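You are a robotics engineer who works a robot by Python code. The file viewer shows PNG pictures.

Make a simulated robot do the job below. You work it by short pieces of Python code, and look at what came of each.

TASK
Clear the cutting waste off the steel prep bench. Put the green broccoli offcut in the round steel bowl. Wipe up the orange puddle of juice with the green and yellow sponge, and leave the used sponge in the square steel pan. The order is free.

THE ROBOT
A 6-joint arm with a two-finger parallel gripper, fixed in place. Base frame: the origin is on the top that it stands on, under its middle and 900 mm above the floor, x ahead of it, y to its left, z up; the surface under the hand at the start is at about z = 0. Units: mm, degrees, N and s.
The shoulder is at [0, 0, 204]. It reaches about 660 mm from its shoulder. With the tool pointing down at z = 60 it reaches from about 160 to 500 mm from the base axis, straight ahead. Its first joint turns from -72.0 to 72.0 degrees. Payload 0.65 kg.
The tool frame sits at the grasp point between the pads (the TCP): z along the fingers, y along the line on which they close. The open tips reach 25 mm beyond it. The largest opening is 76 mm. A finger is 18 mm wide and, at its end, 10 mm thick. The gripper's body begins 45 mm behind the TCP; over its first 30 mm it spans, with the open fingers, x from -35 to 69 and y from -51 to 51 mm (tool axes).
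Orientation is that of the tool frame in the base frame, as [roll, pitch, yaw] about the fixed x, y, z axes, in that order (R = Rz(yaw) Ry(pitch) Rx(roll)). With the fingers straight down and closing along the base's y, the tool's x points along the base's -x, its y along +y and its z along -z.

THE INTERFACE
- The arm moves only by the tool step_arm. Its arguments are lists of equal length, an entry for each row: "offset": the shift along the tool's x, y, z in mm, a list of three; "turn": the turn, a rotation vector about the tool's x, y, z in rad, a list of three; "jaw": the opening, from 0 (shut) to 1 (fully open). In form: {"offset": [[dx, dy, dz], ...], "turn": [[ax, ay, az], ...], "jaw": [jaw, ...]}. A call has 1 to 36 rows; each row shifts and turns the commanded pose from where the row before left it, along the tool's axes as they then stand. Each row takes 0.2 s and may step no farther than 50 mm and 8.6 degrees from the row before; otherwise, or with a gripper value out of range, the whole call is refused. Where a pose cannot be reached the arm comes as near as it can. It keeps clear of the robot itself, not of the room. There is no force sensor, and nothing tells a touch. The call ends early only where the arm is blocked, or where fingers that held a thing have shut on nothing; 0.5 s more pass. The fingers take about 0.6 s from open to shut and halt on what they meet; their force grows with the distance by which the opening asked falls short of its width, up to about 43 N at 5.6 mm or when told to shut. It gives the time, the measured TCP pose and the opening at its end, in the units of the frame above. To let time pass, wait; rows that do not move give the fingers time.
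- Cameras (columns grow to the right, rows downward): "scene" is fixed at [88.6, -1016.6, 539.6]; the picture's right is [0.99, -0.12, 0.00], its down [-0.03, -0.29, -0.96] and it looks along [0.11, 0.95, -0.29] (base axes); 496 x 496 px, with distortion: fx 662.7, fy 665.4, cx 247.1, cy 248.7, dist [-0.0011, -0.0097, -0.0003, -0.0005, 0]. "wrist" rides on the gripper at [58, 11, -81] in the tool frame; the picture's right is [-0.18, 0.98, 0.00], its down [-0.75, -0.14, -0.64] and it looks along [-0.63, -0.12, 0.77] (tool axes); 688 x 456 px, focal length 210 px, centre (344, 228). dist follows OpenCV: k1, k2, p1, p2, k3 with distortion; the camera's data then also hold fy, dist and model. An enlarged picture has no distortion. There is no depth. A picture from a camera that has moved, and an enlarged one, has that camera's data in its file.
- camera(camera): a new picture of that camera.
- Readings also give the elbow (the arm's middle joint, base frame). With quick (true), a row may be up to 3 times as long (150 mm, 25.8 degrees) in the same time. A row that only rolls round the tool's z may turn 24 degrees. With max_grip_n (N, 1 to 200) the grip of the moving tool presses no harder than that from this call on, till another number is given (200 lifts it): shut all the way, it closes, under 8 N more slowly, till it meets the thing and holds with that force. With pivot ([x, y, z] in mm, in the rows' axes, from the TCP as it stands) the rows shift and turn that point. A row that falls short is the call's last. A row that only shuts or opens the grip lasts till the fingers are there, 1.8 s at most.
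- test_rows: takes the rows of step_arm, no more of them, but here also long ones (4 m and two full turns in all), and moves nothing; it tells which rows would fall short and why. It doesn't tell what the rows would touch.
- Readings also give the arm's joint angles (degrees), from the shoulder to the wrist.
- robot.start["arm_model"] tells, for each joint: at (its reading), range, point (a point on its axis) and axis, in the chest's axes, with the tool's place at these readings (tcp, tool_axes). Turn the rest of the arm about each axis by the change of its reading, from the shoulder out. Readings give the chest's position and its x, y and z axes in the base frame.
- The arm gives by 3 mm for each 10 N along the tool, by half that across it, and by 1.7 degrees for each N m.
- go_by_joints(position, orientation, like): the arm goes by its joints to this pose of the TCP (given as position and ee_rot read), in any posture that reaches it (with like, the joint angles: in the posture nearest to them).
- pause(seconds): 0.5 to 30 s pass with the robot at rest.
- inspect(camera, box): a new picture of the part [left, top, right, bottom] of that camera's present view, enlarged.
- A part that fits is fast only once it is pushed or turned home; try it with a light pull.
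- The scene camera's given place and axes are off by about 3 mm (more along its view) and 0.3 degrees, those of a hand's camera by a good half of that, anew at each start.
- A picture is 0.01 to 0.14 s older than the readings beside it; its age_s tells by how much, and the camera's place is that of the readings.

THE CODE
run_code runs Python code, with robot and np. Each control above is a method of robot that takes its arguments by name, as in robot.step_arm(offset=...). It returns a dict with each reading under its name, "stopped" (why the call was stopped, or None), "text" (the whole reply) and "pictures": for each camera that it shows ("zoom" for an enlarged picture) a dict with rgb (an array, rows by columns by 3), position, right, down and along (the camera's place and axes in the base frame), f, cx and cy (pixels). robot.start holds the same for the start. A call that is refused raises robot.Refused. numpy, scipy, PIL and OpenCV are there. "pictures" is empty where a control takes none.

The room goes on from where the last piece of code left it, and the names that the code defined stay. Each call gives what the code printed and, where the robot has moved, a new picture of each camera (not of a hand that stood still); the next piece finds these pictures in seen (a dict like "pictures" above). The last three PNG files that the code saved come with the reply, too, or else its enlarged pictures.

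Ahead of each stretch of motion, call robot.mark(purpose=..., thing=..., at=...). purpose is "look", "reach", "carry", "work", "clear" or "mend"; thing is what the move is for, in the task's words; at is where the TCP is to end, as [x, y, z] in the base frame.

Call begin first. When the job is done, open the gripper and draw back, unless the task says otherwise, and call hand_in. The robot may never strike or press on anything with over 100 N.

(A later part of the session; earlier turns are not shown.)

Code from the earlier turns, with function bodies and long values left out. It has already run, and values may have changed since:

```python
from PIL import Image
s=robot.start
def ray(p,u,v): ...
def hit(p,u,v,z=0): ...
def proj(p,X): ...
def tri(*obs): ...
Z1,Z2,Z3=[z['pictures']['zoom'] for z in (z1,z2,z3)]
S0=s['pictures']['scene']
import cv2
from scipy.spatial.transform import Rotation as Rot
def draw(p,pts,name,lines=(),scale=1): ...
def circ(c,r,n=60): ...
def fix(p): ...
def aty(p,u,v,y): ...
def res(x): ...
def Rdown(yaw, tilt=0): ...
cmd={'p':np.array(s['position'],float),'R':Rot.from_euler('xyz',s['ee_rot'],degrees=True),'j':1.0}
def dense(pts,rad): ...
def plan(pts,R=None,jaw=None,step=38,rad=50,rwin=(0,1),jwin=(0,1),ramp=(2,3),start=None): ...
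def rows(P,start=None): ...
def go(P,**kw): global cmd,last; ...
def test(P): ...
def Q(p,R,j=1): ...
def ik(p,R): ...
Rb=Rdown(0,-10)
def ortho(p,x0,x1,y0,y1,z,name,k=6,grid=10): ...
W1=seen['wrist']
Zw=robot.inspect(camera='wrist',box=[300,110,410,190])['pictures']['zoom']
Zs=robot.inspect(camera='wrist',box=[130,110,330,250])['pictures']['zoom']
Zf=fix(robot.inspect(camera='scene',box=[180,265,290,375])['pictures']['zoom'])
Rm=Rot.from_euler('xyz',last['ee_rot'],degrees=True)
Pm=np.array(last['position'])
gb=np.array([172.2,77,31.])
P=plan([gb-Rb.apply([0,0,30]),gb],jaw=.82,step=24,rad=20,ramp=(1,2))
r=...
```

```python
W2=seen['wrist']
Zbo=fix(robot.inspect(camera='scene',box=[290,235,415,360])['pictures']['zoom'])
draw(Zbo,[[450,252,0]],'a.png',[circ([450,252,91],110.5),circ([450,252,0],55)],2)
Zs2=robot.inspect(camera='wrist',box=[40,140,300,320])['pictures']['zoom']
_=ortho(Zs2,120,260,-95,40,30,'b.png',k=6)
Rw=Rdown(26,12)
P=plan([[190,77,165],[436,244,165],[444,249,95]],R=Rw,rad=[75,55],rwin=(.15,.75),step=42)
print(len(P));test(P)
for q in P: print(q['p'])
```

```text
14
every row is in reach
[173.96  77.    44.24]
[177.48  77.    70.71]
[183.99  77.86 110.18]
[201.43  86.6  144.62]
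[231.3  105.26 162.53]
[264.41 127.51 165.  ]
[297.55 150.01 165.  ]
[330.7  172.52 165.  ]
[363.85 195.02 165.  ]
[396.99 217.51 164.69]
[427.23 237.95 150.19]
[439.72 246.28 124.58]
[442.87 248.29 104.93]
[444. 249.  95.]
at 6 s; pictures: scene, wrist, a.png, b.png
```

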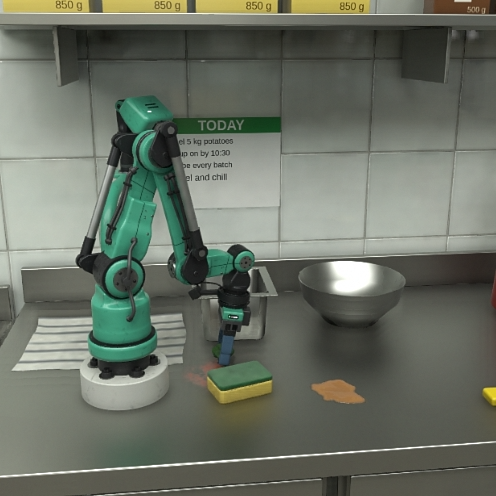

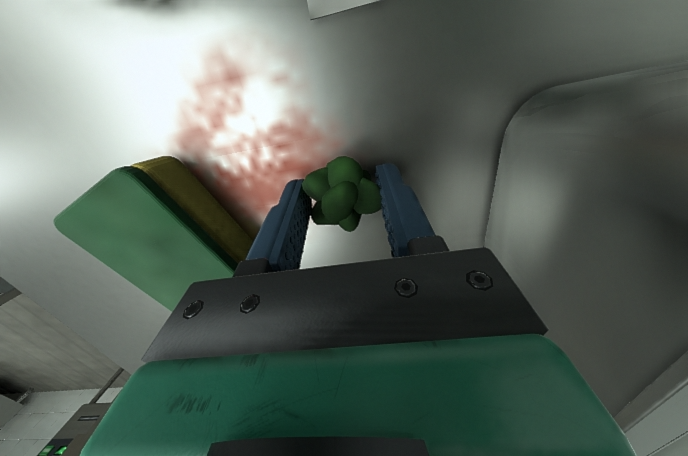

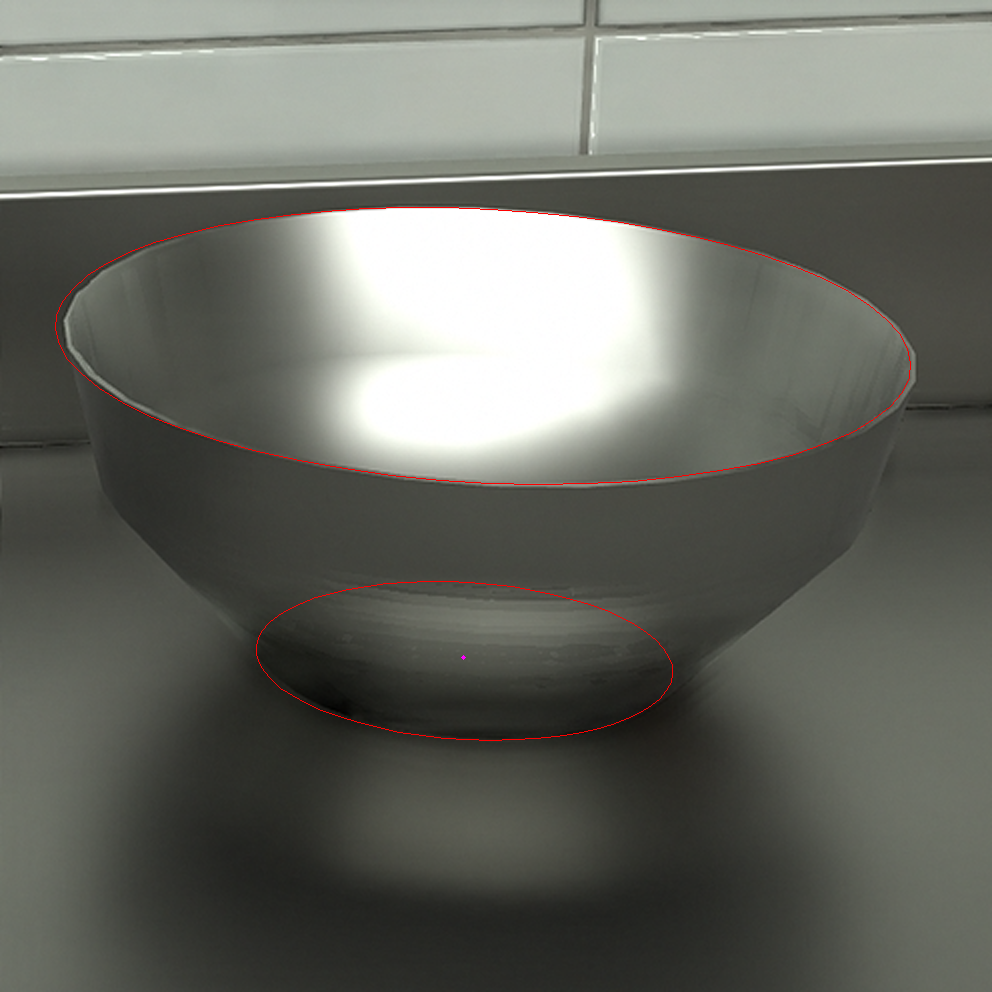

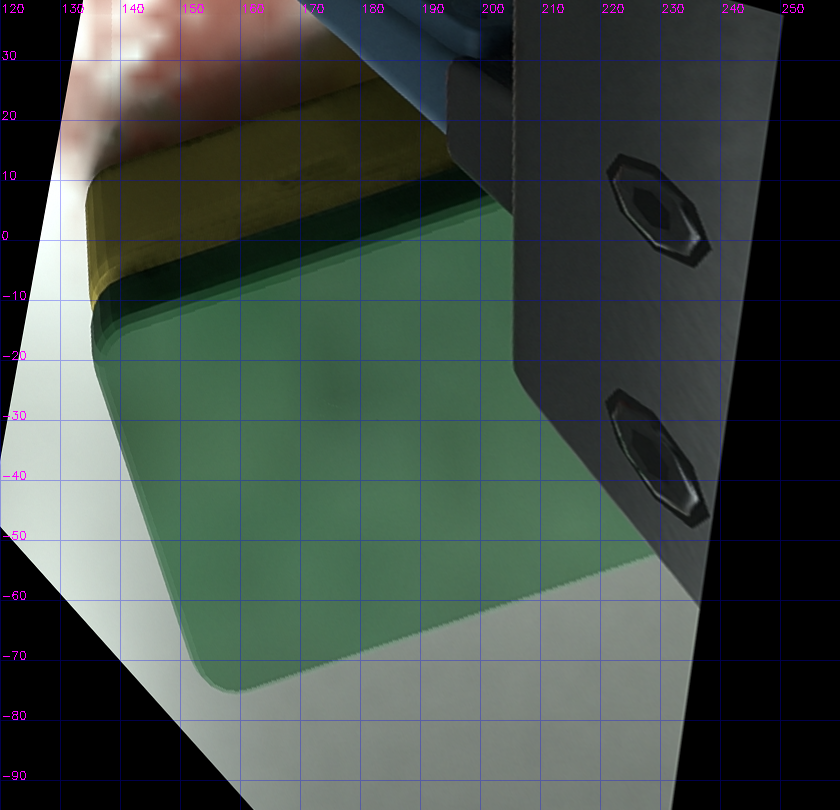

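```python
Rw=Rdown(26,9)
tb=[443,248,40]
P=plan([[190,77,165],[434,243,165],tb],R=Rw,rad=[75,60],rwin=(.15,.68),step=42)
t=robot.test_rows(**rows(P))['text'];print(t)
if t.startswith('every'):
    robot.mark(purpose='carry',thing='green broccoli offcut to the round steel bowl',at=tb)
    r=go(P)
```

```text
every row is in reach
15 rows; cmd [443. 248.  40.] [ 180.    9. -154.]
t: 9.7
position: [442.4, 246.9, 40.0]
ee_rot: [179.9, 8.9, -154.3]
finger_gap: 37.3
joint angles: [-29.4, 72.2, 0.0, 107.7, -0.4, 81.1, 3.7]
elbow: [166.5, 91.7, 265.0]
joints allow a turn about the tool's z of: [160.0, -170.0]
chest position: [0.0, 0.8, 203.7]
chest axes: [[1.0, 0.0, 0.0], [0.0, 1.0, 0.0], [0.0, 0.0, 1.0]] | stopped: None
at 10 s; pictures: scene, wrist
```

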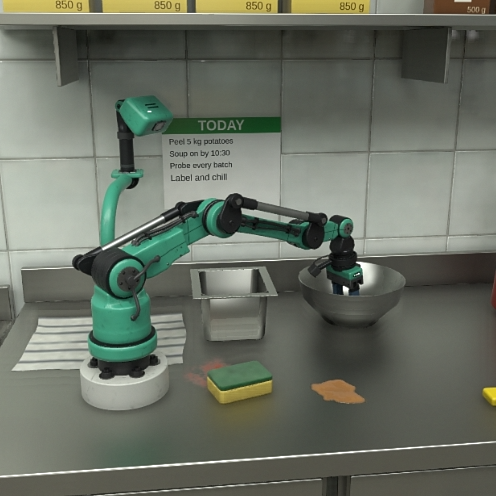

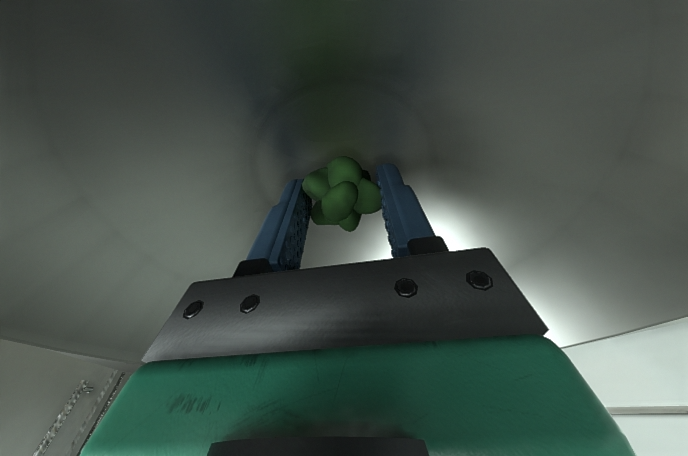

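```python
Rs=Rdown(18.3,-6)
gs=np.array([189.5,-28.3,35.])
pre=gs-Rs.apply([0,0,42])
st=Q(cmd['p'],cmd['R'],.8)
P=plan([[430,241,165],gs-Rs.apply([0,0,125]),pre],R=Rs,jaw=1,rad=[55,75],rwin=(.25,.85),jwin=(.15,.5),step=42,start=st)
t=robot.test_rows(**rows([st]+P+[Q(gs-[0,0,1],Rs)]))['text'];print(t)
if t.startswith('every'):
    robot.mark(purpose='clear',thing='green broccoli offcut',at=cmd['p'].tolist())
    r=go([st])
    Image.fromarray(r['pictures']['wrist']['rgb']).save('a.png') if 'wrist' in r['pictures'] else None
    if r['finger_gap']>55:
        robot.mark(purpose='reach',thing='green and yellow sponge',at=gs.tolist())
        r=go(P)
```

```text
every row is in reach
1 rows; cmd [443. 248.  40.] [ 180.    9. -154.]
t: 10.2
position: [442.4, 246.8, 40.0]
ee_rot: [179.9, 8.9, -153.7]
finger_gap: 60.6
joint angles: [-29.3, 72.2, 0.0, 107.7, -0.4, 81.1, 3.1]
elbow: [166.5, 91.7, 265.0]
joints allow a turn about the tool's z of: [160.0, -170.0]
chest position: [0.0, 0.8, 203.7]
chest axes: [[1.0, 0.0, 0.0], [0.0, 1.0, 0.0], [0.0, 0.0, 1.0]] | stopped: None
15 rows; cmd [193.67 -26.92  76.77] [-180.    -6.  -161.7]
t: 13.6
position: [193.5, -26.2, 77.8]
ee_rot: [-180.0, -6.1, -161.8]
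finger_gap: 75.6
joint angles: [5.7, -1.6, 0.0, 144.1, -2.5, 95.6, -24.0]
elbow: [-5.9, 1.1, 403.6]
joints allow a turn about the tool's z of: [190.0, -140.0]
chest position: [0.0, 0.8, 203.7]
chest axes: [[1.0, 0.0, 0.0], [0.0, 1.0, 0.0], [0.0, 0.0, 1.0]] | stopped: None
at 14 s; pictures: scene, wrist
```

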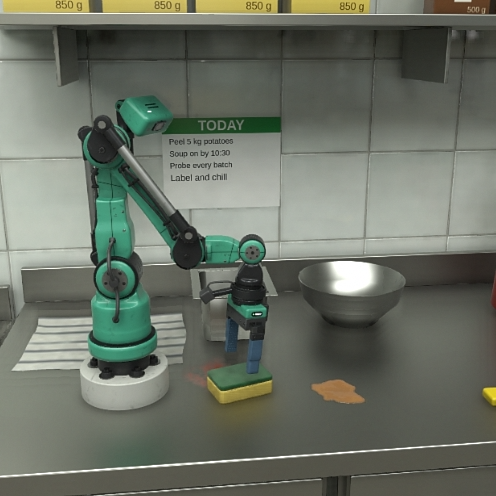

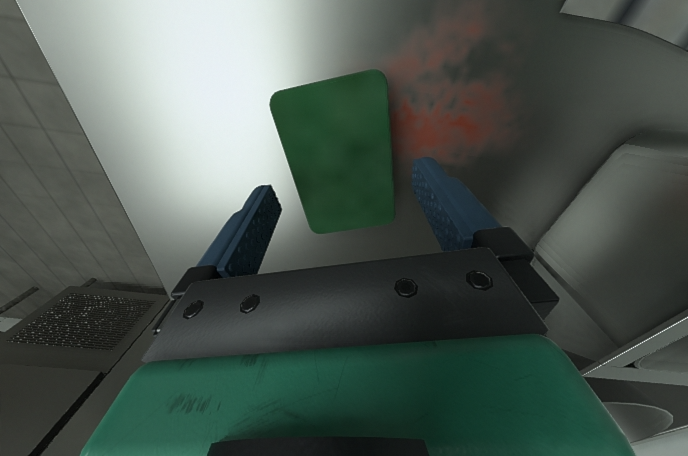

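```python
def wfix(p,r):
    q=dict(p);R=Rot.from_euler('xyz',r['ee_rot'],degrees=True);q['position']=p['position']+R.apply([-3.2,-.5,2.2]);return q
W3=wfix(seen['wrist'],last)
raw=ortho(W3,120,260,-95,40,29,'a.png',k=6)
g=raw.astype(int);m=((g[...,1]-g[...,0]>12)&(g[...,1]-g[...,2]>12)).astype('u1')
c=max(cv2.findContours(m,cv2.RETR_EXTERNAL,cv2.CHAIN_APPROX_NONE)[0],key=cv2.contourArea)
(cx,cy),(w,h),a=cv2.minAreaRect(c);print('sponge',120+cx/6,40-cy/6,w/6,h/6,a)
F5=fix(robot.inspect(camera='scene',box=[295,350,385,430])['pictures']['zoom'])
raw=ortho(F5,280,420,-125,15,0,'b.png',k=6)
g=raw.astype(int);m=((g[...,0]-g[...,2]>35)).astype('u1')
c=max(cv2.findContours(m,cv2.RETR_EXTERNAL,cv2.CHAIN_APPROX_NONE)[0],key=cv2.contourArea)[:,0]
pud=np.c_[280+c[:,0]/6,15-c[:,1]/6]
raw=ortho(wfix(Z3,s),280,420,-125,15,0,'c.png',k=6)
g=raw.astype(int);m=((g[...,0]-g[...,2]>18)).astype('u1')
c=max(cv2.findContours(m,cv2.RETR_EXTERNAL,cv2.CHAIN_APPROX_NONE)[0],key=cv2.contourArea)[:,0]
pud2=np.c_[280+c[:,0]/6,15-c[:,1]/6]
for a in range(-90,90,15):
    e=np.array([np.cos(np.radians(a)),np.sin(np.radians(a))]);print(a,[np.array([(p@e).min(),(p@e).max(),np.ptp(p@e)]).round(0) for p in (pud,pud2)])
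print('bench edge',hit(fix(S0),250,461),hit(fix(S0),490,444),'yellow thing',hit(fix(S0),483,396),hit(fix(S0),493,406))
```

```text
sponge 190.79038492838544 -28.87880452473958 64.77554321289062 95.1832987467448 71.88060760498047
-90 [array([14., 95., 81.]), array([10., 89., 78.])]
-75 [array([104., 190.,  86.]), array([100., 184.,  83.])]
-60 [array([178., 273.,  94.]), array([174., 267.,  93.])]
-45 [array([239., 337.,  98.]), array([235., 332.,  97.])]
-30 [array([283., 379.,  96.]), array([280., 375.,  95.])]
-15 [array([308., 396.,  89.]), array([306., 393.,  87.])]
0 [array([309., 387.,  78.]), array([308., 385.,  77.])]
15 [array([288., 359.,  71.]), array([288., 358.,  70.])]
30 [array([240., 311.,  71.]), array([242., 311.,  69.])]
45 [array([172., 248.,  76.]), array([175., 249.,  73.])]
60 [array([ 92., 170.,  77.]), array([ 97., 172.,  75.])]
75 [array([ 2., 81., 78.]), array([ 7., 83., 76.])]
bench edge [ 182.6  -230.53    0.  ] [ 530.38 -230.28    0.  ] yellow thing [583.06 -97.14   0.  ] [ 584.42 -129.45    0.  ]
at 14 s; pictures: a.png, b.png, c.png
```

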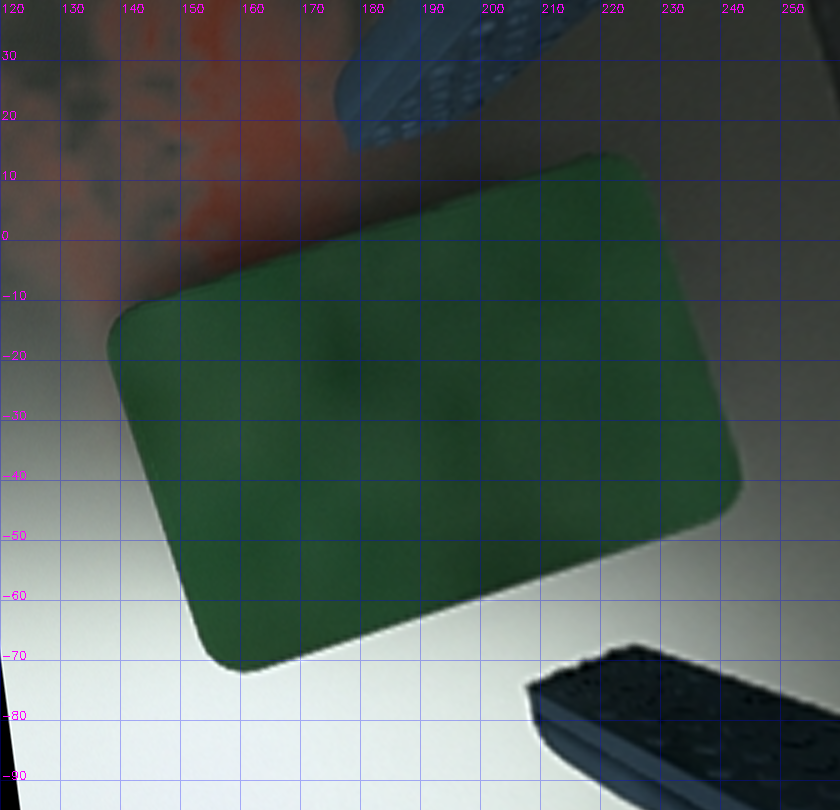

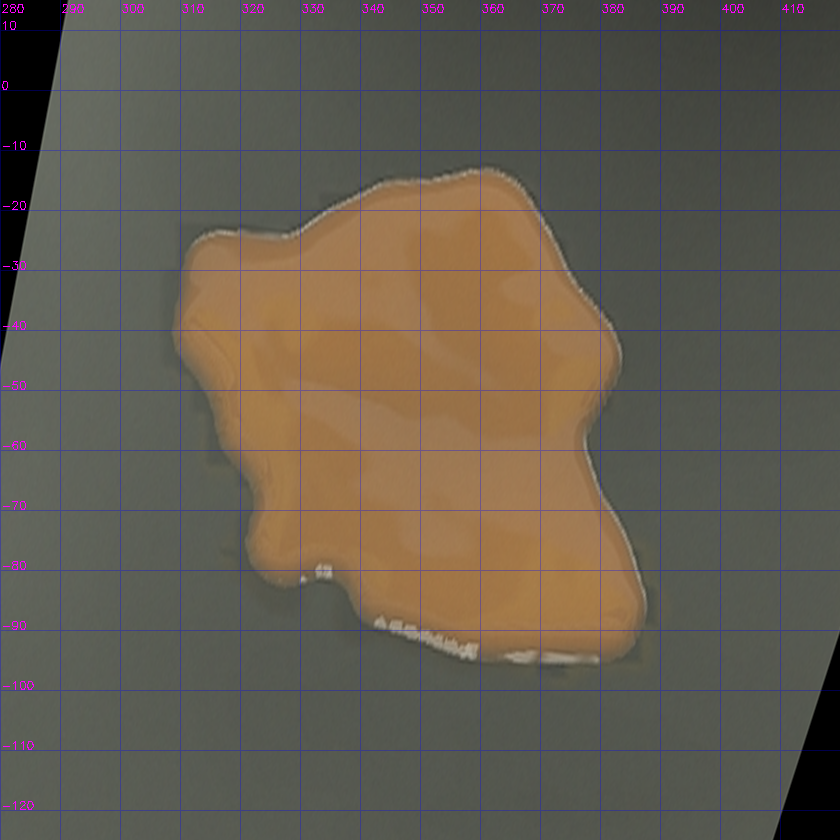

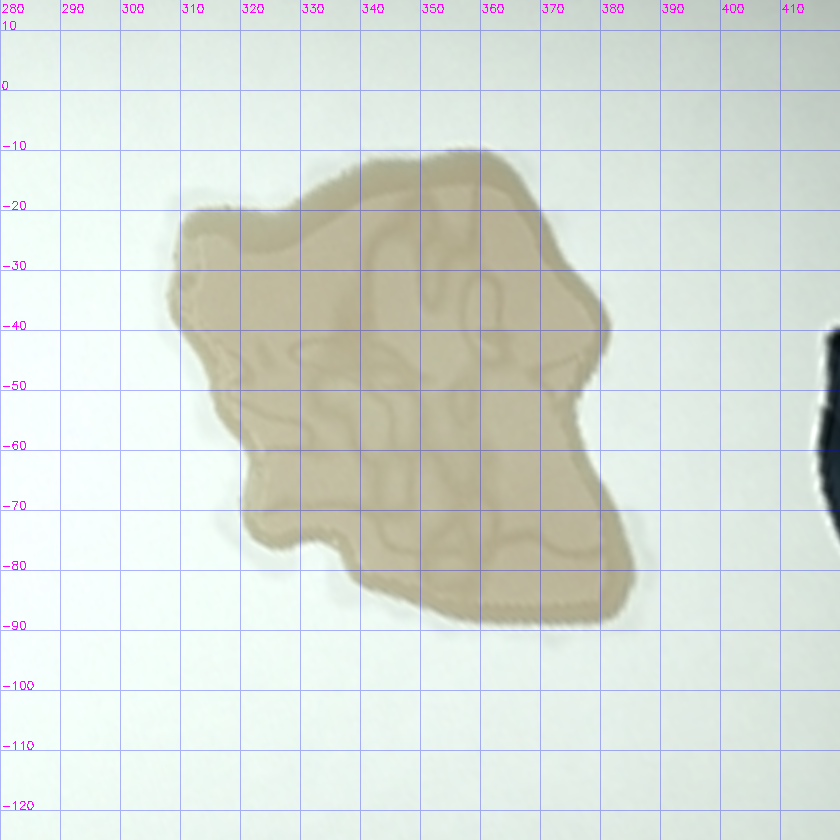

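```python
gs=np.array([192,-28.6,34.5])
robot.mark(purpose='reach',thing='green and yellow sponge',at=gs.tolist())
r=go(plan([gs-Rs.apply([0,0,24]),gs],step=20,rad=15,ramp=(1,2)))
if np.linalg.norm(np.array(r['position'])-gs)<3 and not r['stopped']:
    r=go([Q(cmd['p'],cmd['R'],0)],max_grip_n=20)
    z=robot.inspect(camera='scene',box=[190,320,290,420])
```

```text
3 rows; cmd [192.  -28.6  34.5] [-180.    -6.  -161.7]
t: 14.5
position: [191.0, -27.8, 33.5]
ee_rot: [-180.0, -6.1, -161.8]
finger_gap: 75.6
joint angles: [6.3, 18.3, 0.0, 166.5, -2.6, 95.6, -24.6]
elbow: [62.0, -6.1, 395.3]
joints allow a turn about the tool's z of: [190.0, -140.0]
chest position: [0.0, 0.8, 203.7]
chest axes: [[1.0, 0.0, 0.0], [0.0, 1.0, 0.0], [0.0, 0.0, 1.0]] | stopped: None
1 rows; cmd [192.  -28.6  34.5] [-180.    -6.  -161.7]
t: 18.4
position: [191.2, -27.5, 34.8]
ee_rot: [-180.0, -6.1, -161.8]
finger_gap: 30.3
joint angles: [6.3, 17.9, 0.0, 166.1, -2.6, 95.5, -24.6]
elbow: [64.9, -4.4, 395.8]
joints allow a turn about the tool's z of: [190.0, -140.0]
chest position: [0.0, 0.8, 203.7]
chest axes: [[1.0, 0.0, 0.0], [0.0, 1.0, 0.0], [0.0, 0.0, 1.0]] | stopped: None
at 18 s; pictures: scene, wrist, 046_zoom.png
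```

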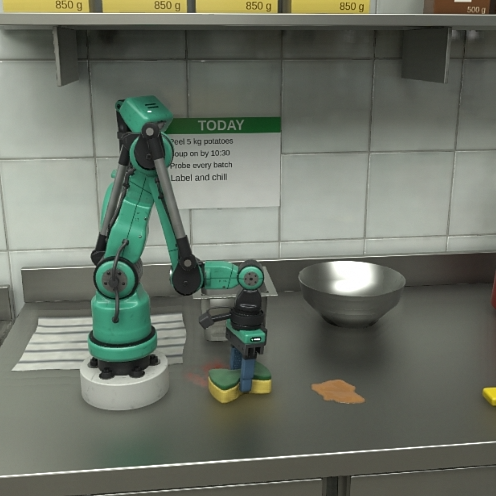

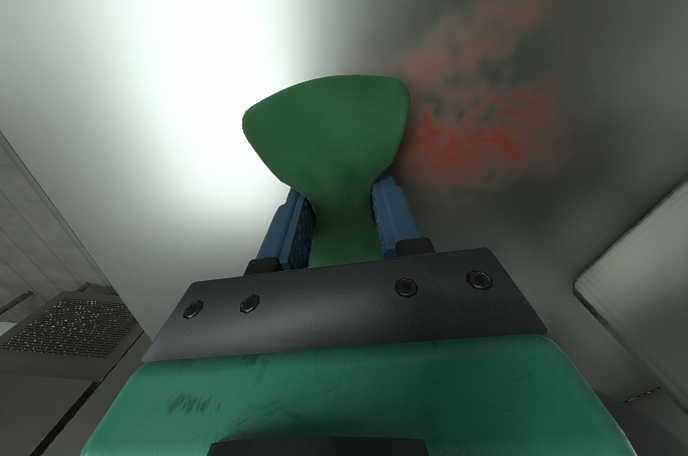

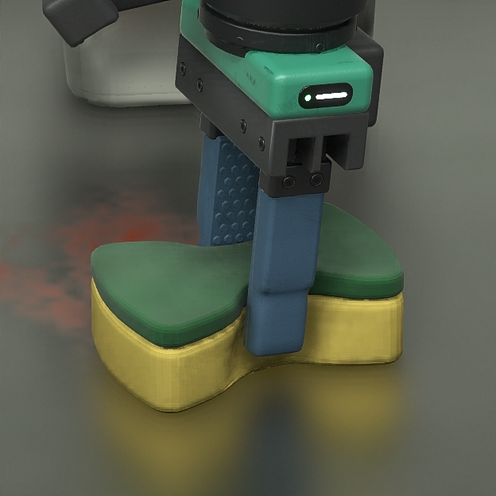

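```python
u=np.array([np.cos(np.radians(18.3)),np.sin(np.radians(18.3)),0]);v=np.array([-u[1],u[0],0])
for p in (pud,pud2): print((p@u[:2]).min(),(p@u[:2]).max(),(p@v[:2]).min(),(p@v[:2]).max())
def UV(a,b,z): return a*u+b*v+[0,0,z]
w0=UV(316.5,-83,31.5)
robot.mark(purpose='carry',thing='green and yellow sponge to the puddle',at=w0.tolist())
st=Q(cmd['p'],cmd['R'],.62)
P=[st]+plan([cmd['p']+[4,1,30],w0+[-4,-1,33],w0],rad=28,step=32,start=st,ramp=(2,4))
r=go(P)
z=robot.inspect(camera='scene',box=[270,310,390,430])
```

```text
280.6059287519204 350.0734675510097 -209.29825993312335 -121.85207267274524
281.3323710577279 349.69348815119156 -203.1307183833208 -117.53105000223194
10 rows; cmd [326.55  20.58  31.5 ] [-180.    -6.  -161.7]
t: 21.7
position: [326.0, 19.3, 33.6]
ee_rot: [-180.0, -6.1, -161.8]
finger_gap: 46.6
joint angles: [-4.2, 39.0, 0.0, 143.7, -1.5, 95.9, -14.1]
elbow: [125.7, 10.7, 358.8]
joints allow a turn about the tool's z of: [180.0, -150.0]
chest position: [0.0, 0.8, 203.7]
chest axes: [[1.0, 0.0, 0.0], [0.0, 1.0, 0.0], [0.0, 0.0, 1.0]] | stopped: None
at 22 s; pictures: scene, wrist, 049_zoom.png
```

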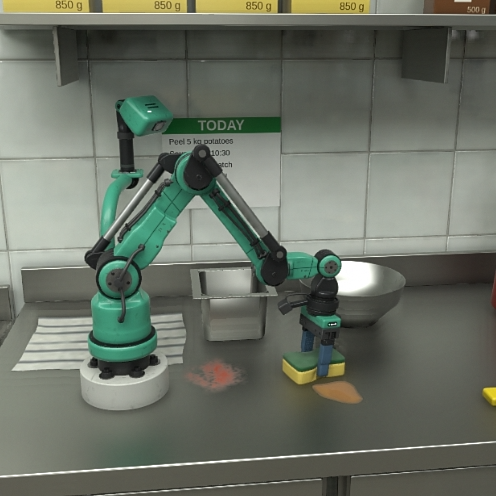

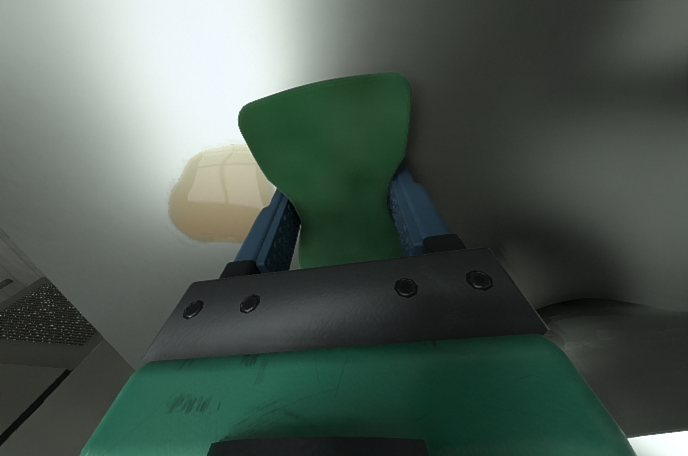

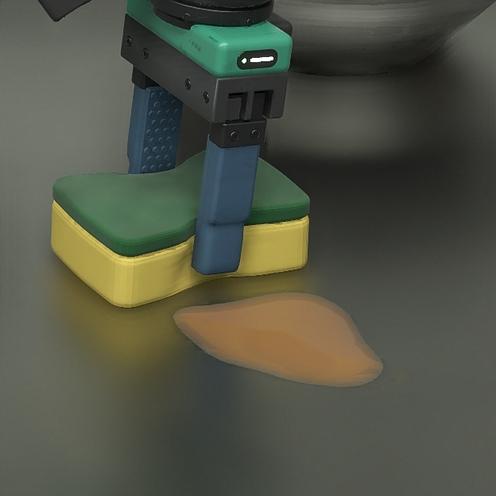

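```python
w1=UV(316.5,-246,31.0)
robot.mark(purpose='work',thing='wipe the orange puddle of juice with the sponge',at=w1.tolist())
r=go(plan([w1],step=10,ramp=(1,1)))
z=robot.inspect(camera='scene',box=[280,320,410,450])
```

```text
18 rows; cmd [ 377.74 -134.18   31.  ] [-180.    -6.  -161.7]
t: 25.7
position: [378.3, -134.8, 32.7]
ee_rot: [179.9, -6.1, -161.8]
finger_gap: 46.6
joint angles: [18.1, 53.1, 0.0, 129.2, -3.6, 94.9, -36.5]
elbow: [150.7, -49.9, 323.3]
joints allow a turn about the tool's z of: [200.0, -130.0]
chest position: [0.0, 0.8, 203.7]
chest axes: [[1.0, 0.0, 0.0], [0.0, 1.0, 0.0], [0.0, 0.0, 1.0]] | stopped: None
at 26 s; pictures: scene, wrist, 052_zoom.png
```

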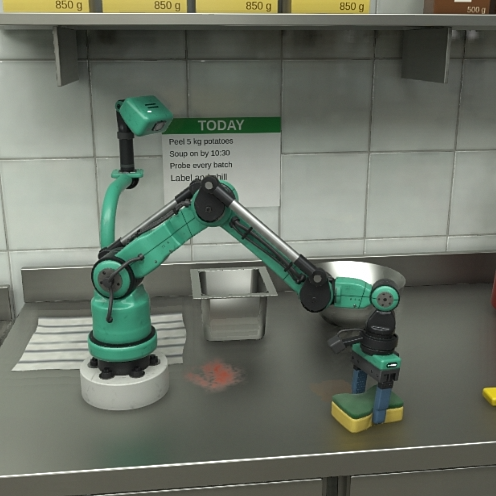

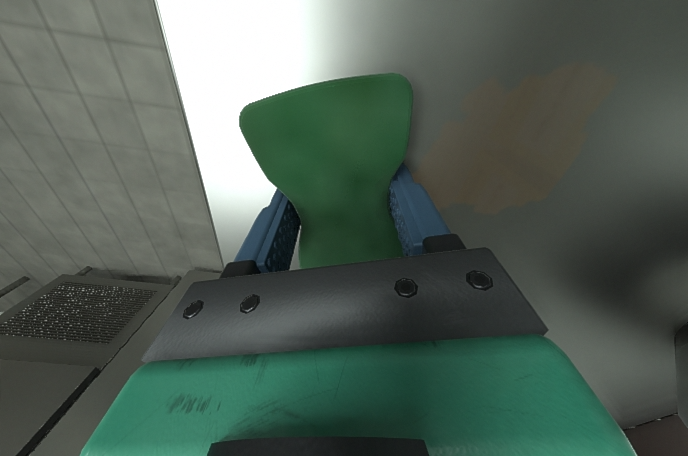

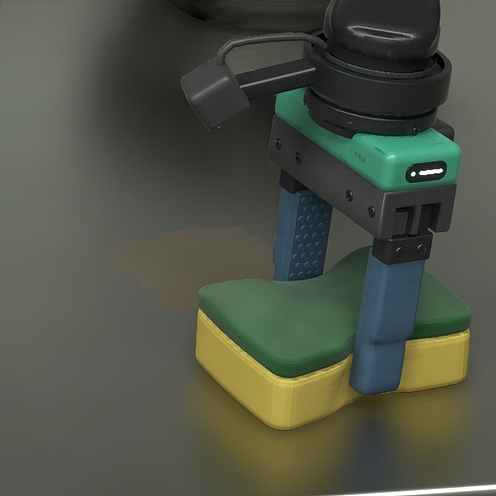

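```python
def orange(p,name,box=(270,440,-180,60)):
    raw=ortho(p,*box,0,name,k=4).astype('f4');d=cv2.GaussianBlur(raw[...,0]-raw[...,2],(0,0),4)
    im=np.clip(128+(d-np.median(d))*8,0,255).astype('u1')
    Image.fromarray(np.hstack([np.array(Image.open(name)),np.dstack([im]*3)])).save(name)
    f=lambda x,y:round(float(d[int((box[3]-y)*4),int((x-box[0])*4)]),1)
    print('R-B in',f(345,-45),f(330,-35),f(360,-40),f(350,-70),'out',f(290,-50),f(400,-30))
orange(wfix(seen['wrist'],last),'a.png')
w2=UV(316.5,-76,30.2)
robot.mark(purpose='work',thing='wipe the orange puddle of juice with the sponge',at=w2.tolist())
r=go(plan([UV(316.5,-236,30.2),w2],step=10,ramp=(1,1),rad=4))
orange(wfix(seen['wrist'] if 'wrist' not in r['pictures'] else r['pictures']['wrist'],last),'b.png')
z=robot.inspect(camera='scene',box=[280,320,410,450])['pictures']['zoom']
orange(fix(z),'c.png')
```

```text
R-B in 17.7 12.3 16.6 14.6 out 0.8 2.1
19 rows; cmd [324.36  27.22  30.2 ] [-180.    -6.  -161.7]
t: 30.0
position: [324.9, 26.4, 32.2]
ee_rot: [-179.9, -6.0, -161.8]
finger_gap: 46.6
joint angles: [-5.4, 39.0, 0.0, 144.1, -1.5, 95.9, -12.9]
elbow: [123.8, 11.5, 356.9]
joints allow a turn about the tool's z of: [180.0, -160.0]
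chest position: [0.0, 0.8, 203.7]
chest axes: [[1.0, 0.0, 0.0], [0.0, 1.0, 0.0], [0.0, 0.0, 1.0]] | stopped: None
R-B in 17.7 12.3 16.6 14.6 out 0.8 2.1
R-B in 34.4 13.9 29.7 20.8 out 50.9 5.3
at 30 s; pictures: scene, wrist, a.png, b.png, c.png
```

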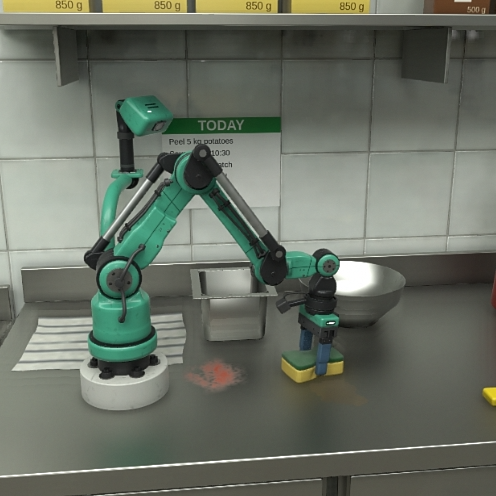

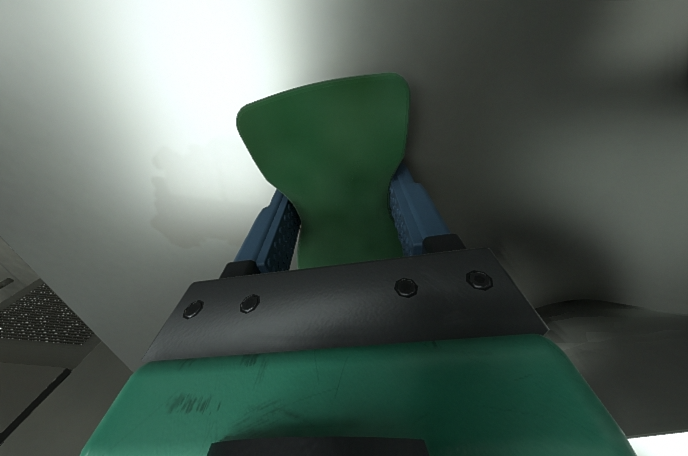

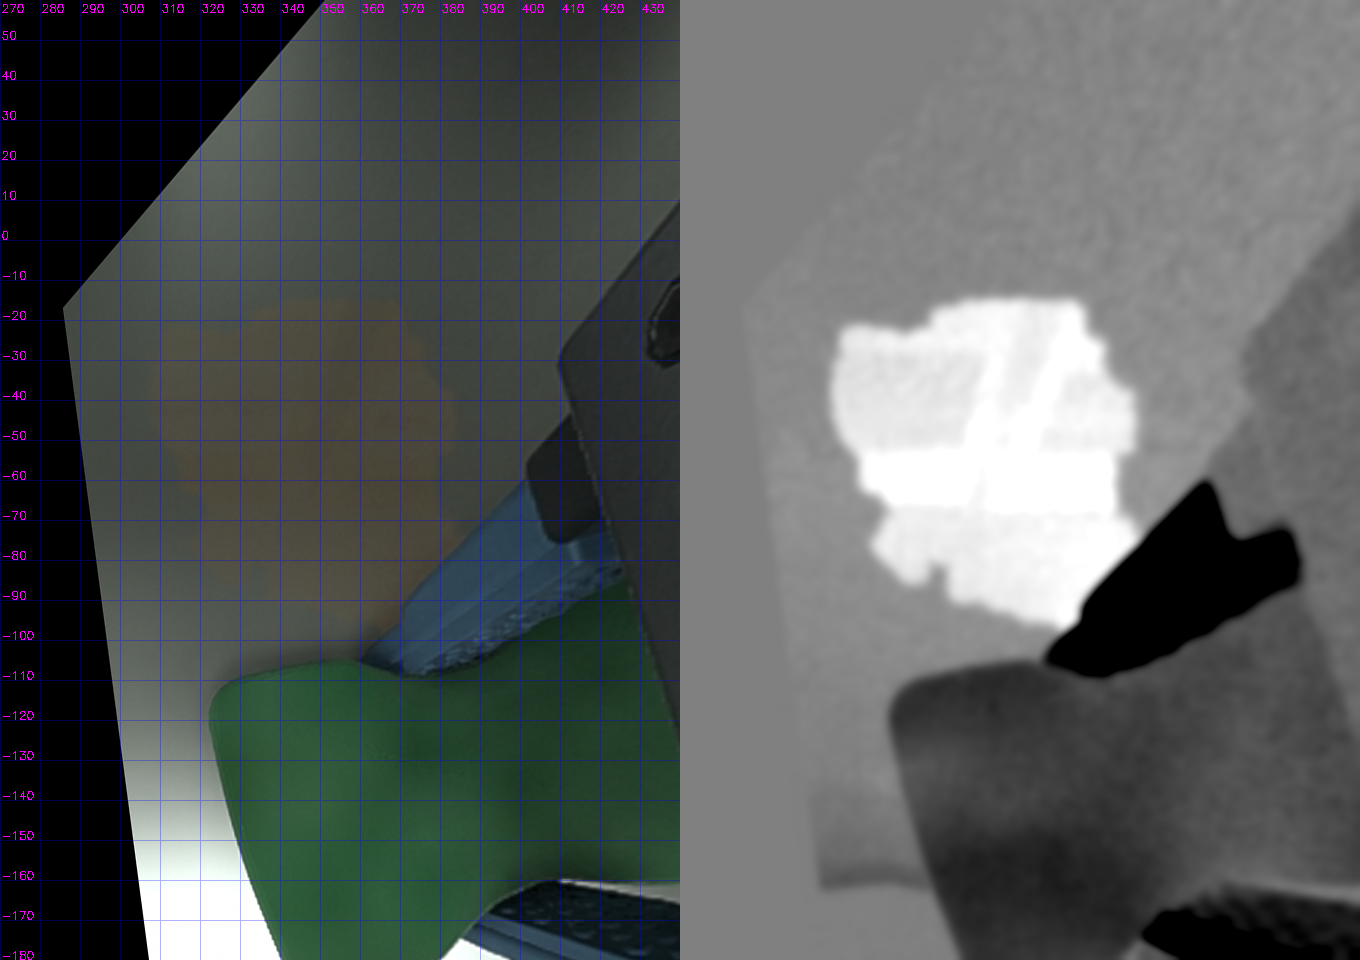

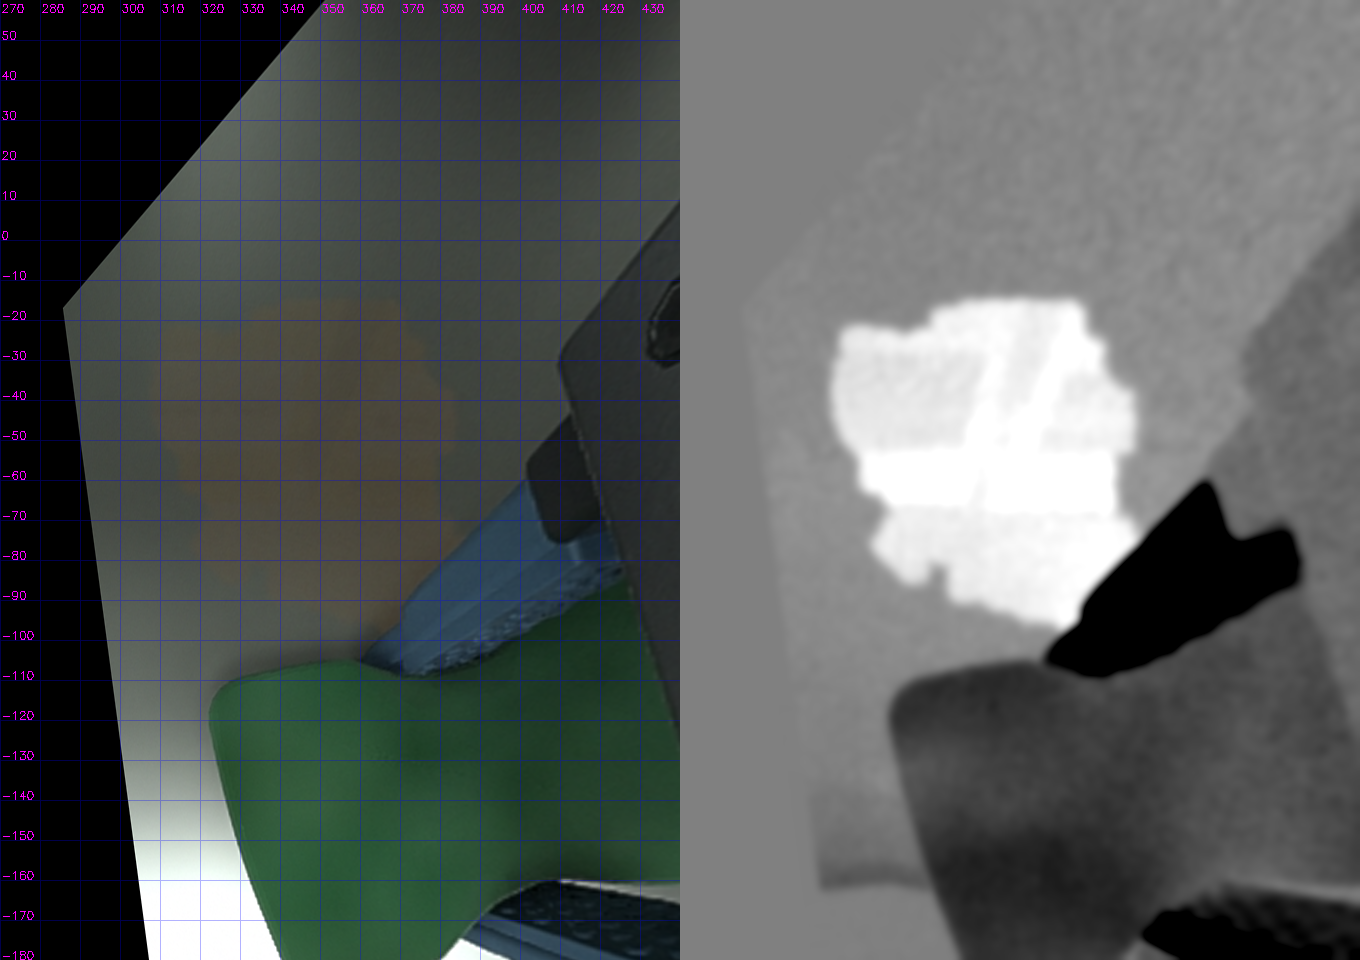

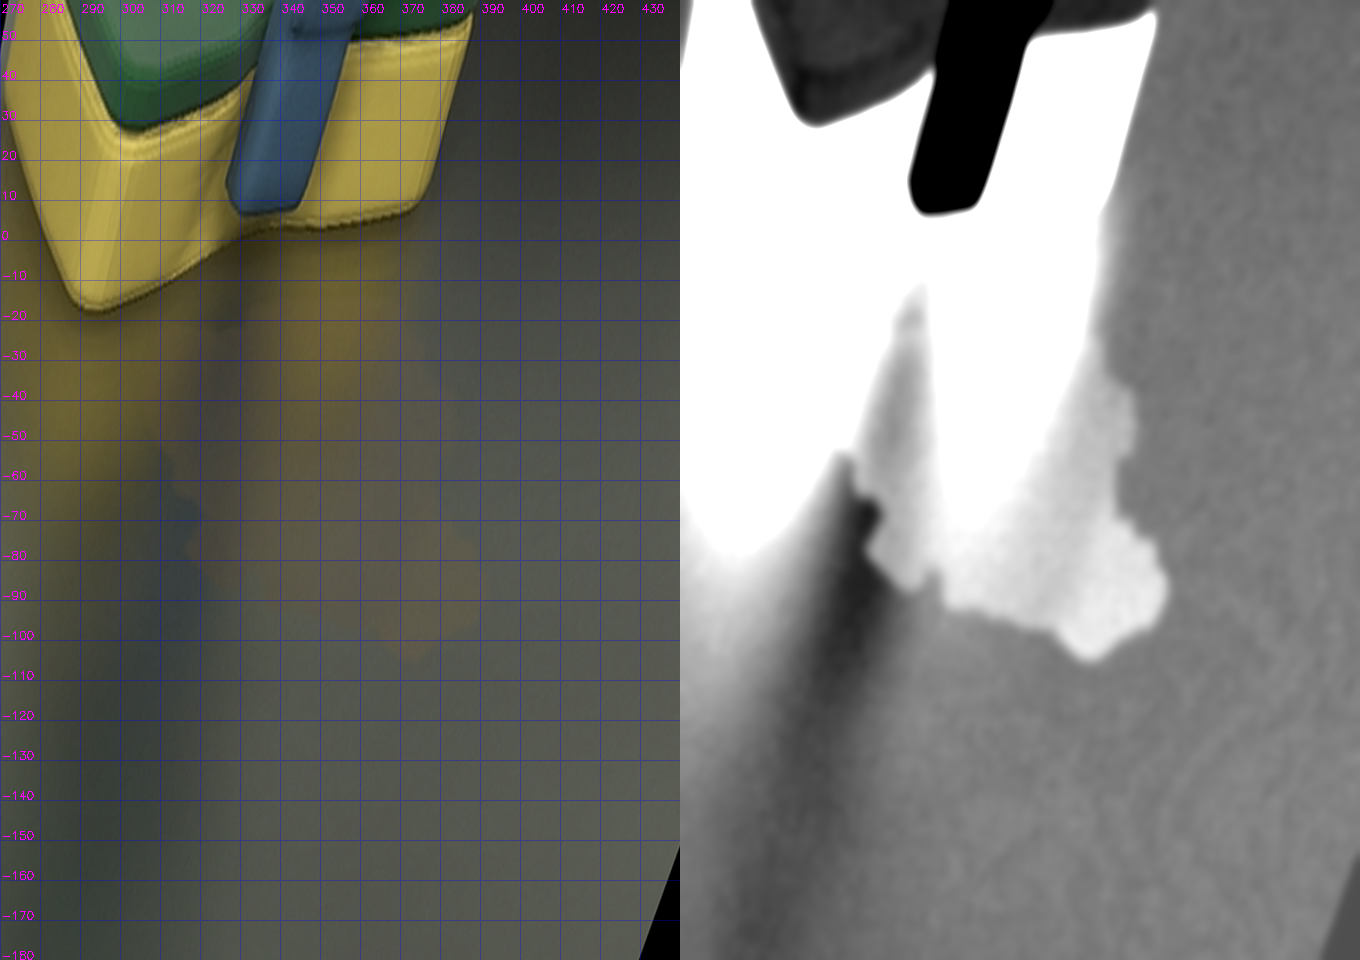

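```python
import os
print(sorted(os.listdir('.'))[-16:])
zp=dict(fix(z));zp['rgb']=np.array(Image.open('052_zoom.png').convert('RGB'))
def samp(p,x,y,r=3):
    a=proj(p,[x,y,0]).round().astype(int);return p['rgb'][a[1]-r:a[1]+r+1,a[0]-r:a[0]+r+1].reshape(-1,3).mean(0)
for q in [(345,-45),(330,-70),(360,-30),(300,-70),(345,0)]: c=samp(zp,*q);print('pass1',q,c,round(c[0]-c[2],1),round(c[0]-c[1],1))
for q in [(375,-85),(370,-70),(378,-45),(400,-85),(375,-120),(330,-70),(325,-100)]: c=samp(fix(z),*q);print('pass2',q,c,round(c[0]-c[2],1),round(c[0]-c[1],1))
def rg(p):
    a=p['rgb'].astype('f4');return np.clip(128+cv2.GaussianBlur(a[...,0]-a[...,1],(0,0),1.5)*10,0,255).astype('u1')
Image.fromarray(np.hstack([rg(zp),rg(z)])).save('a.png')
Image.fromarray(np.hstack([zp['rgb'],z['rgb']])).save('b.png')
zp2=z
```

```text
['.link', '.mark', '.new', '.shown', 'a.png', 'b.png', 'c.png', 'now.json', 'pics', 'printed.txt']
Traceback (most recent call last):
  File "code19", line 4, in <module>
    zp=dict(fix(z));zp['rgb']=np.array(Image.open('052_zoom.png').convert('RGB'))
                                       ~~~~~~~~~~^^^^^^^^^^^^^^^^
FileNotFoundError: [Errno 2] No such file or directory: '052_zoom.png'
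at 30 s; pictures: none, as the robot has not moved
```

```python
print(sorted(os.listdir('pics'))[-12:])
zp=dict(fix(z));zp['rgb']=np.array(Image.open('pics/052_zoom.png').convert('RGB'))
def samp(p,x,y,r=3):
    a=proj(p,[x,y,0]).round().astype(int);return p['rgb'][a[1]-r:a[1]+r+1,a[0]-r:a[0]+r+1].reshape(-1,3).mean(0)
for q in [(345,-45),(330,-70),(360,-30),(300,-70),(345,0)]: c=samp(zp,*q);print('pass1',q,c,round(c[0]-c[2],1),round(c[0]-c[1],1))
for q in [(375,-85),(370,-70),(378,-45),(400,-85),(375,-120),(330,-70),(325,-100)]: c=samp(fix(z),*q);print('pass2',q,c,round(c[0]-c[2],1),round(c[0]-c[1],1))
def rg(p):
    a=p['rgb'].astype('f4');return np.clip(128+cv2.GaussianBlur(a[...,0]-a[...,1],(0,0),1.5)*10,0,255).astype('u1')
Image.fromarray(np.hstack([rg(zp),rg(z)])).save('a.png')
Image.fromarray(np.hstack([zp['rgb'],z['rgb']])).save('b.png')
zp2=z
```

```text
['052_zoom.json', '052_zoom.png', '053_scene.json', '053_scene.png', '053_wrist.json', '053_wrist.png', '055_zoom.json', '055_zoom.png', '056_scene.json', '056_scene.png', '056_wrist.json', '056_wrist.png']
pass1 (345, -45) [91.31 85.73 72.78] 18.5 5.6
pass1 (330, -70) [92.41 87.29 73.24] 19.2 5.1
pass1 (360, -30) [89.51 84.88 72.76] 16.8 4.6
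pass1 (300, -70) [91.27 94.73 85.92] 5.3 -3.5
pass1 (345, 0) [77.43 80.22 72.55] 4.9 -2.8
pass2 (375, -85) [93.37 90.1  74.67] 18.7 3.3
pass2 (370, -70) [89.1  86.67 73.88] 15.2 2.4
pass2 (378, -45) [87.12 84.69 74.14] 13.0 2.4
pass2 (400, -85) [86.27 89.22 80.08] 6.2 -3.0
pass2 (375, -120) [83.63 86.47 77.76] 5.9 -2.8
pass2 (330, -70) [80.08 76.35 63.59] 16.5 3.7
pass2 (325, -100) [70.1  74.18 66.53] 3.6 -4.1
at 30 s; pictures: a.png, b.png
```

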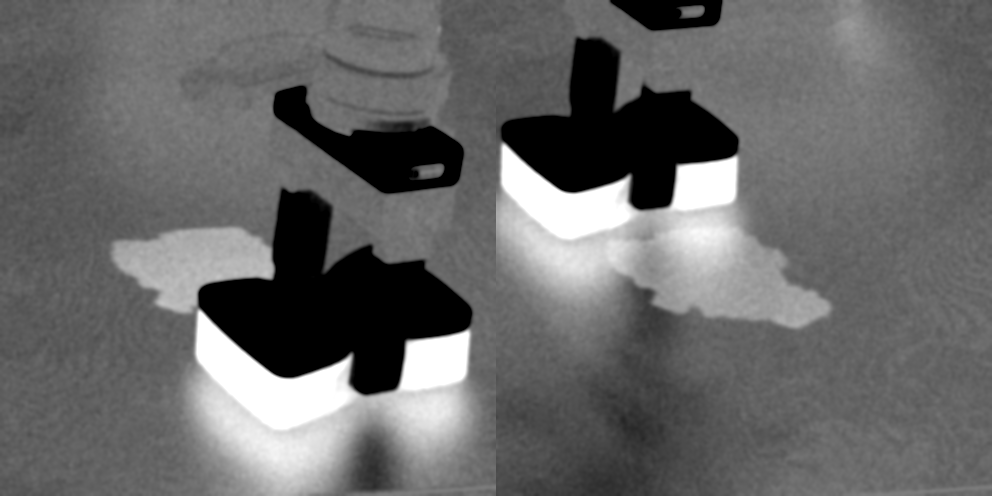

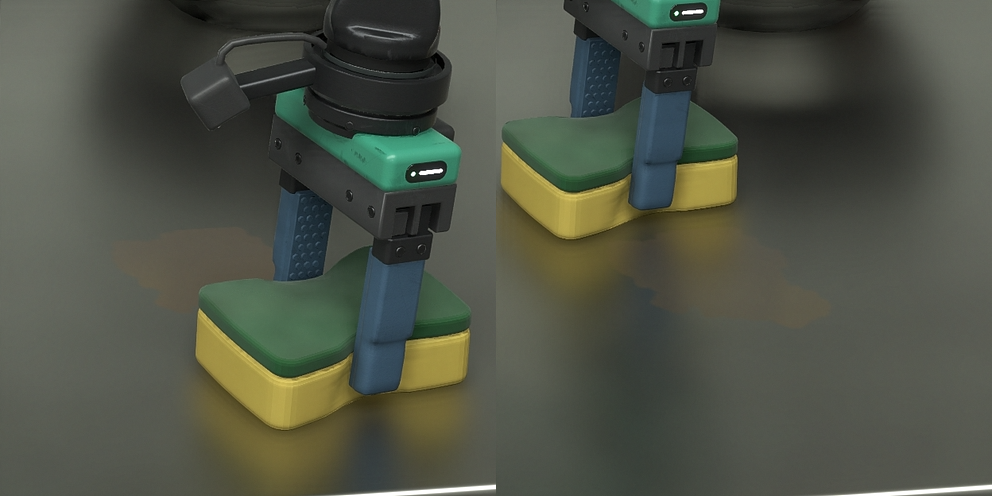

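```python
def look():
    z=fix(robot.inspect(camera='scene',box=[280,320,410,450])['pictures']['zoom'])
    print([(q,round(float(np.subtract(*samp(z,*q)[:2])),1)) for q in [(345,-45),(330,-70),(360,-30),(375,-85),(370,-70),(378,-45),(300,-110),(420,-30)]])
    return z
w3=UV(316.5,-246,29)
robot.mark(purpose='work',thing='wipe the orange puddle of juice with the sponge',at=w3.tolist())
r=go(plan([UV(316.5,-88,29),w3],step=10,ramp=(1,1),rad=4))
zp3=look()
w4=UV(316.5,-80,29)
robot.mark(purpose='work',thing='wipe the orange puddle of juice with the sponge',at=w4.tolist())
r=go(plan([w4],step=10,ramp=(1,1)))
zp4=look()
Image.fromarray(np.vstack([np.hstack([zp3['rgb'],zp4['rgb']]),np.dstack([np.hstack([rg(zp3),rg(zp4)])]*3)])).save('a.png')
```

```text
19 rows; cmd [ 377.74 -134.18   29.  ] [-180.    -6.  -161.7]
t: 34.1
position: [376.3, -135.9, 32.3]
ee_rot: [-180.0, -6.1, -161.9]
finger_gap: 46.6
joint angles: [18.3, 53.1, 0.0, 129.4, -3.6, 94.9, -36.6]
elbow: [152.5, -50.2, 321.9]
joints allow a turn about the tool's z of: [200.0, -130.0]
chest position: [0.0, 0.8, 203.7]
chest axes: [[1.0, 0.0, 0.0], [0.0, 1.0, 0.0], [0.0, 0.0, 1.0]] | stopped: None
[((345, -45), -0.2), ((330, -70), 0.3), ((360, -30), -0.5), ((375, -85), -25.8), ((370, -70), -23.2), ((378, -45), -20.9), ((300, -110), -3.3), ((420, -30), -2.8)]
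18 rows; cmd [325.61  23.42  29.  ] [-180.    -6.  -161.7]
t: 38.1
position: [325.3, 23.2, 31.0]
ee_rot: [-179.8, -6.1, -161.7]
finger_gap: 46.6
joint angles: [-4.9, 39.1, 0.0, 144.3, -1.6, 95.9, -13.4]
elbow: [123.2, 11.0, 357.8]
joints allow a turn about the tool's z of: [180.0, -150.0]
chest position: [0.0, 0.8, 203.7]
chest axes: [[1.0, 0.0, 0.0], [0.0, 1.0, 0.0], [0.0, 0.0, 1.0]] | stopped: None
[((345, -45), 5.8), ((330, -70), -0.8), ((360, -30), 7.9), ((375, -85), 0.0), ((370, -70), -0.3), ((378, -45), -1.0), ((300, -110), -5.1), ((420, -30), -3.0)]
at 38 s; pictures: scene, wrist, a.png
```

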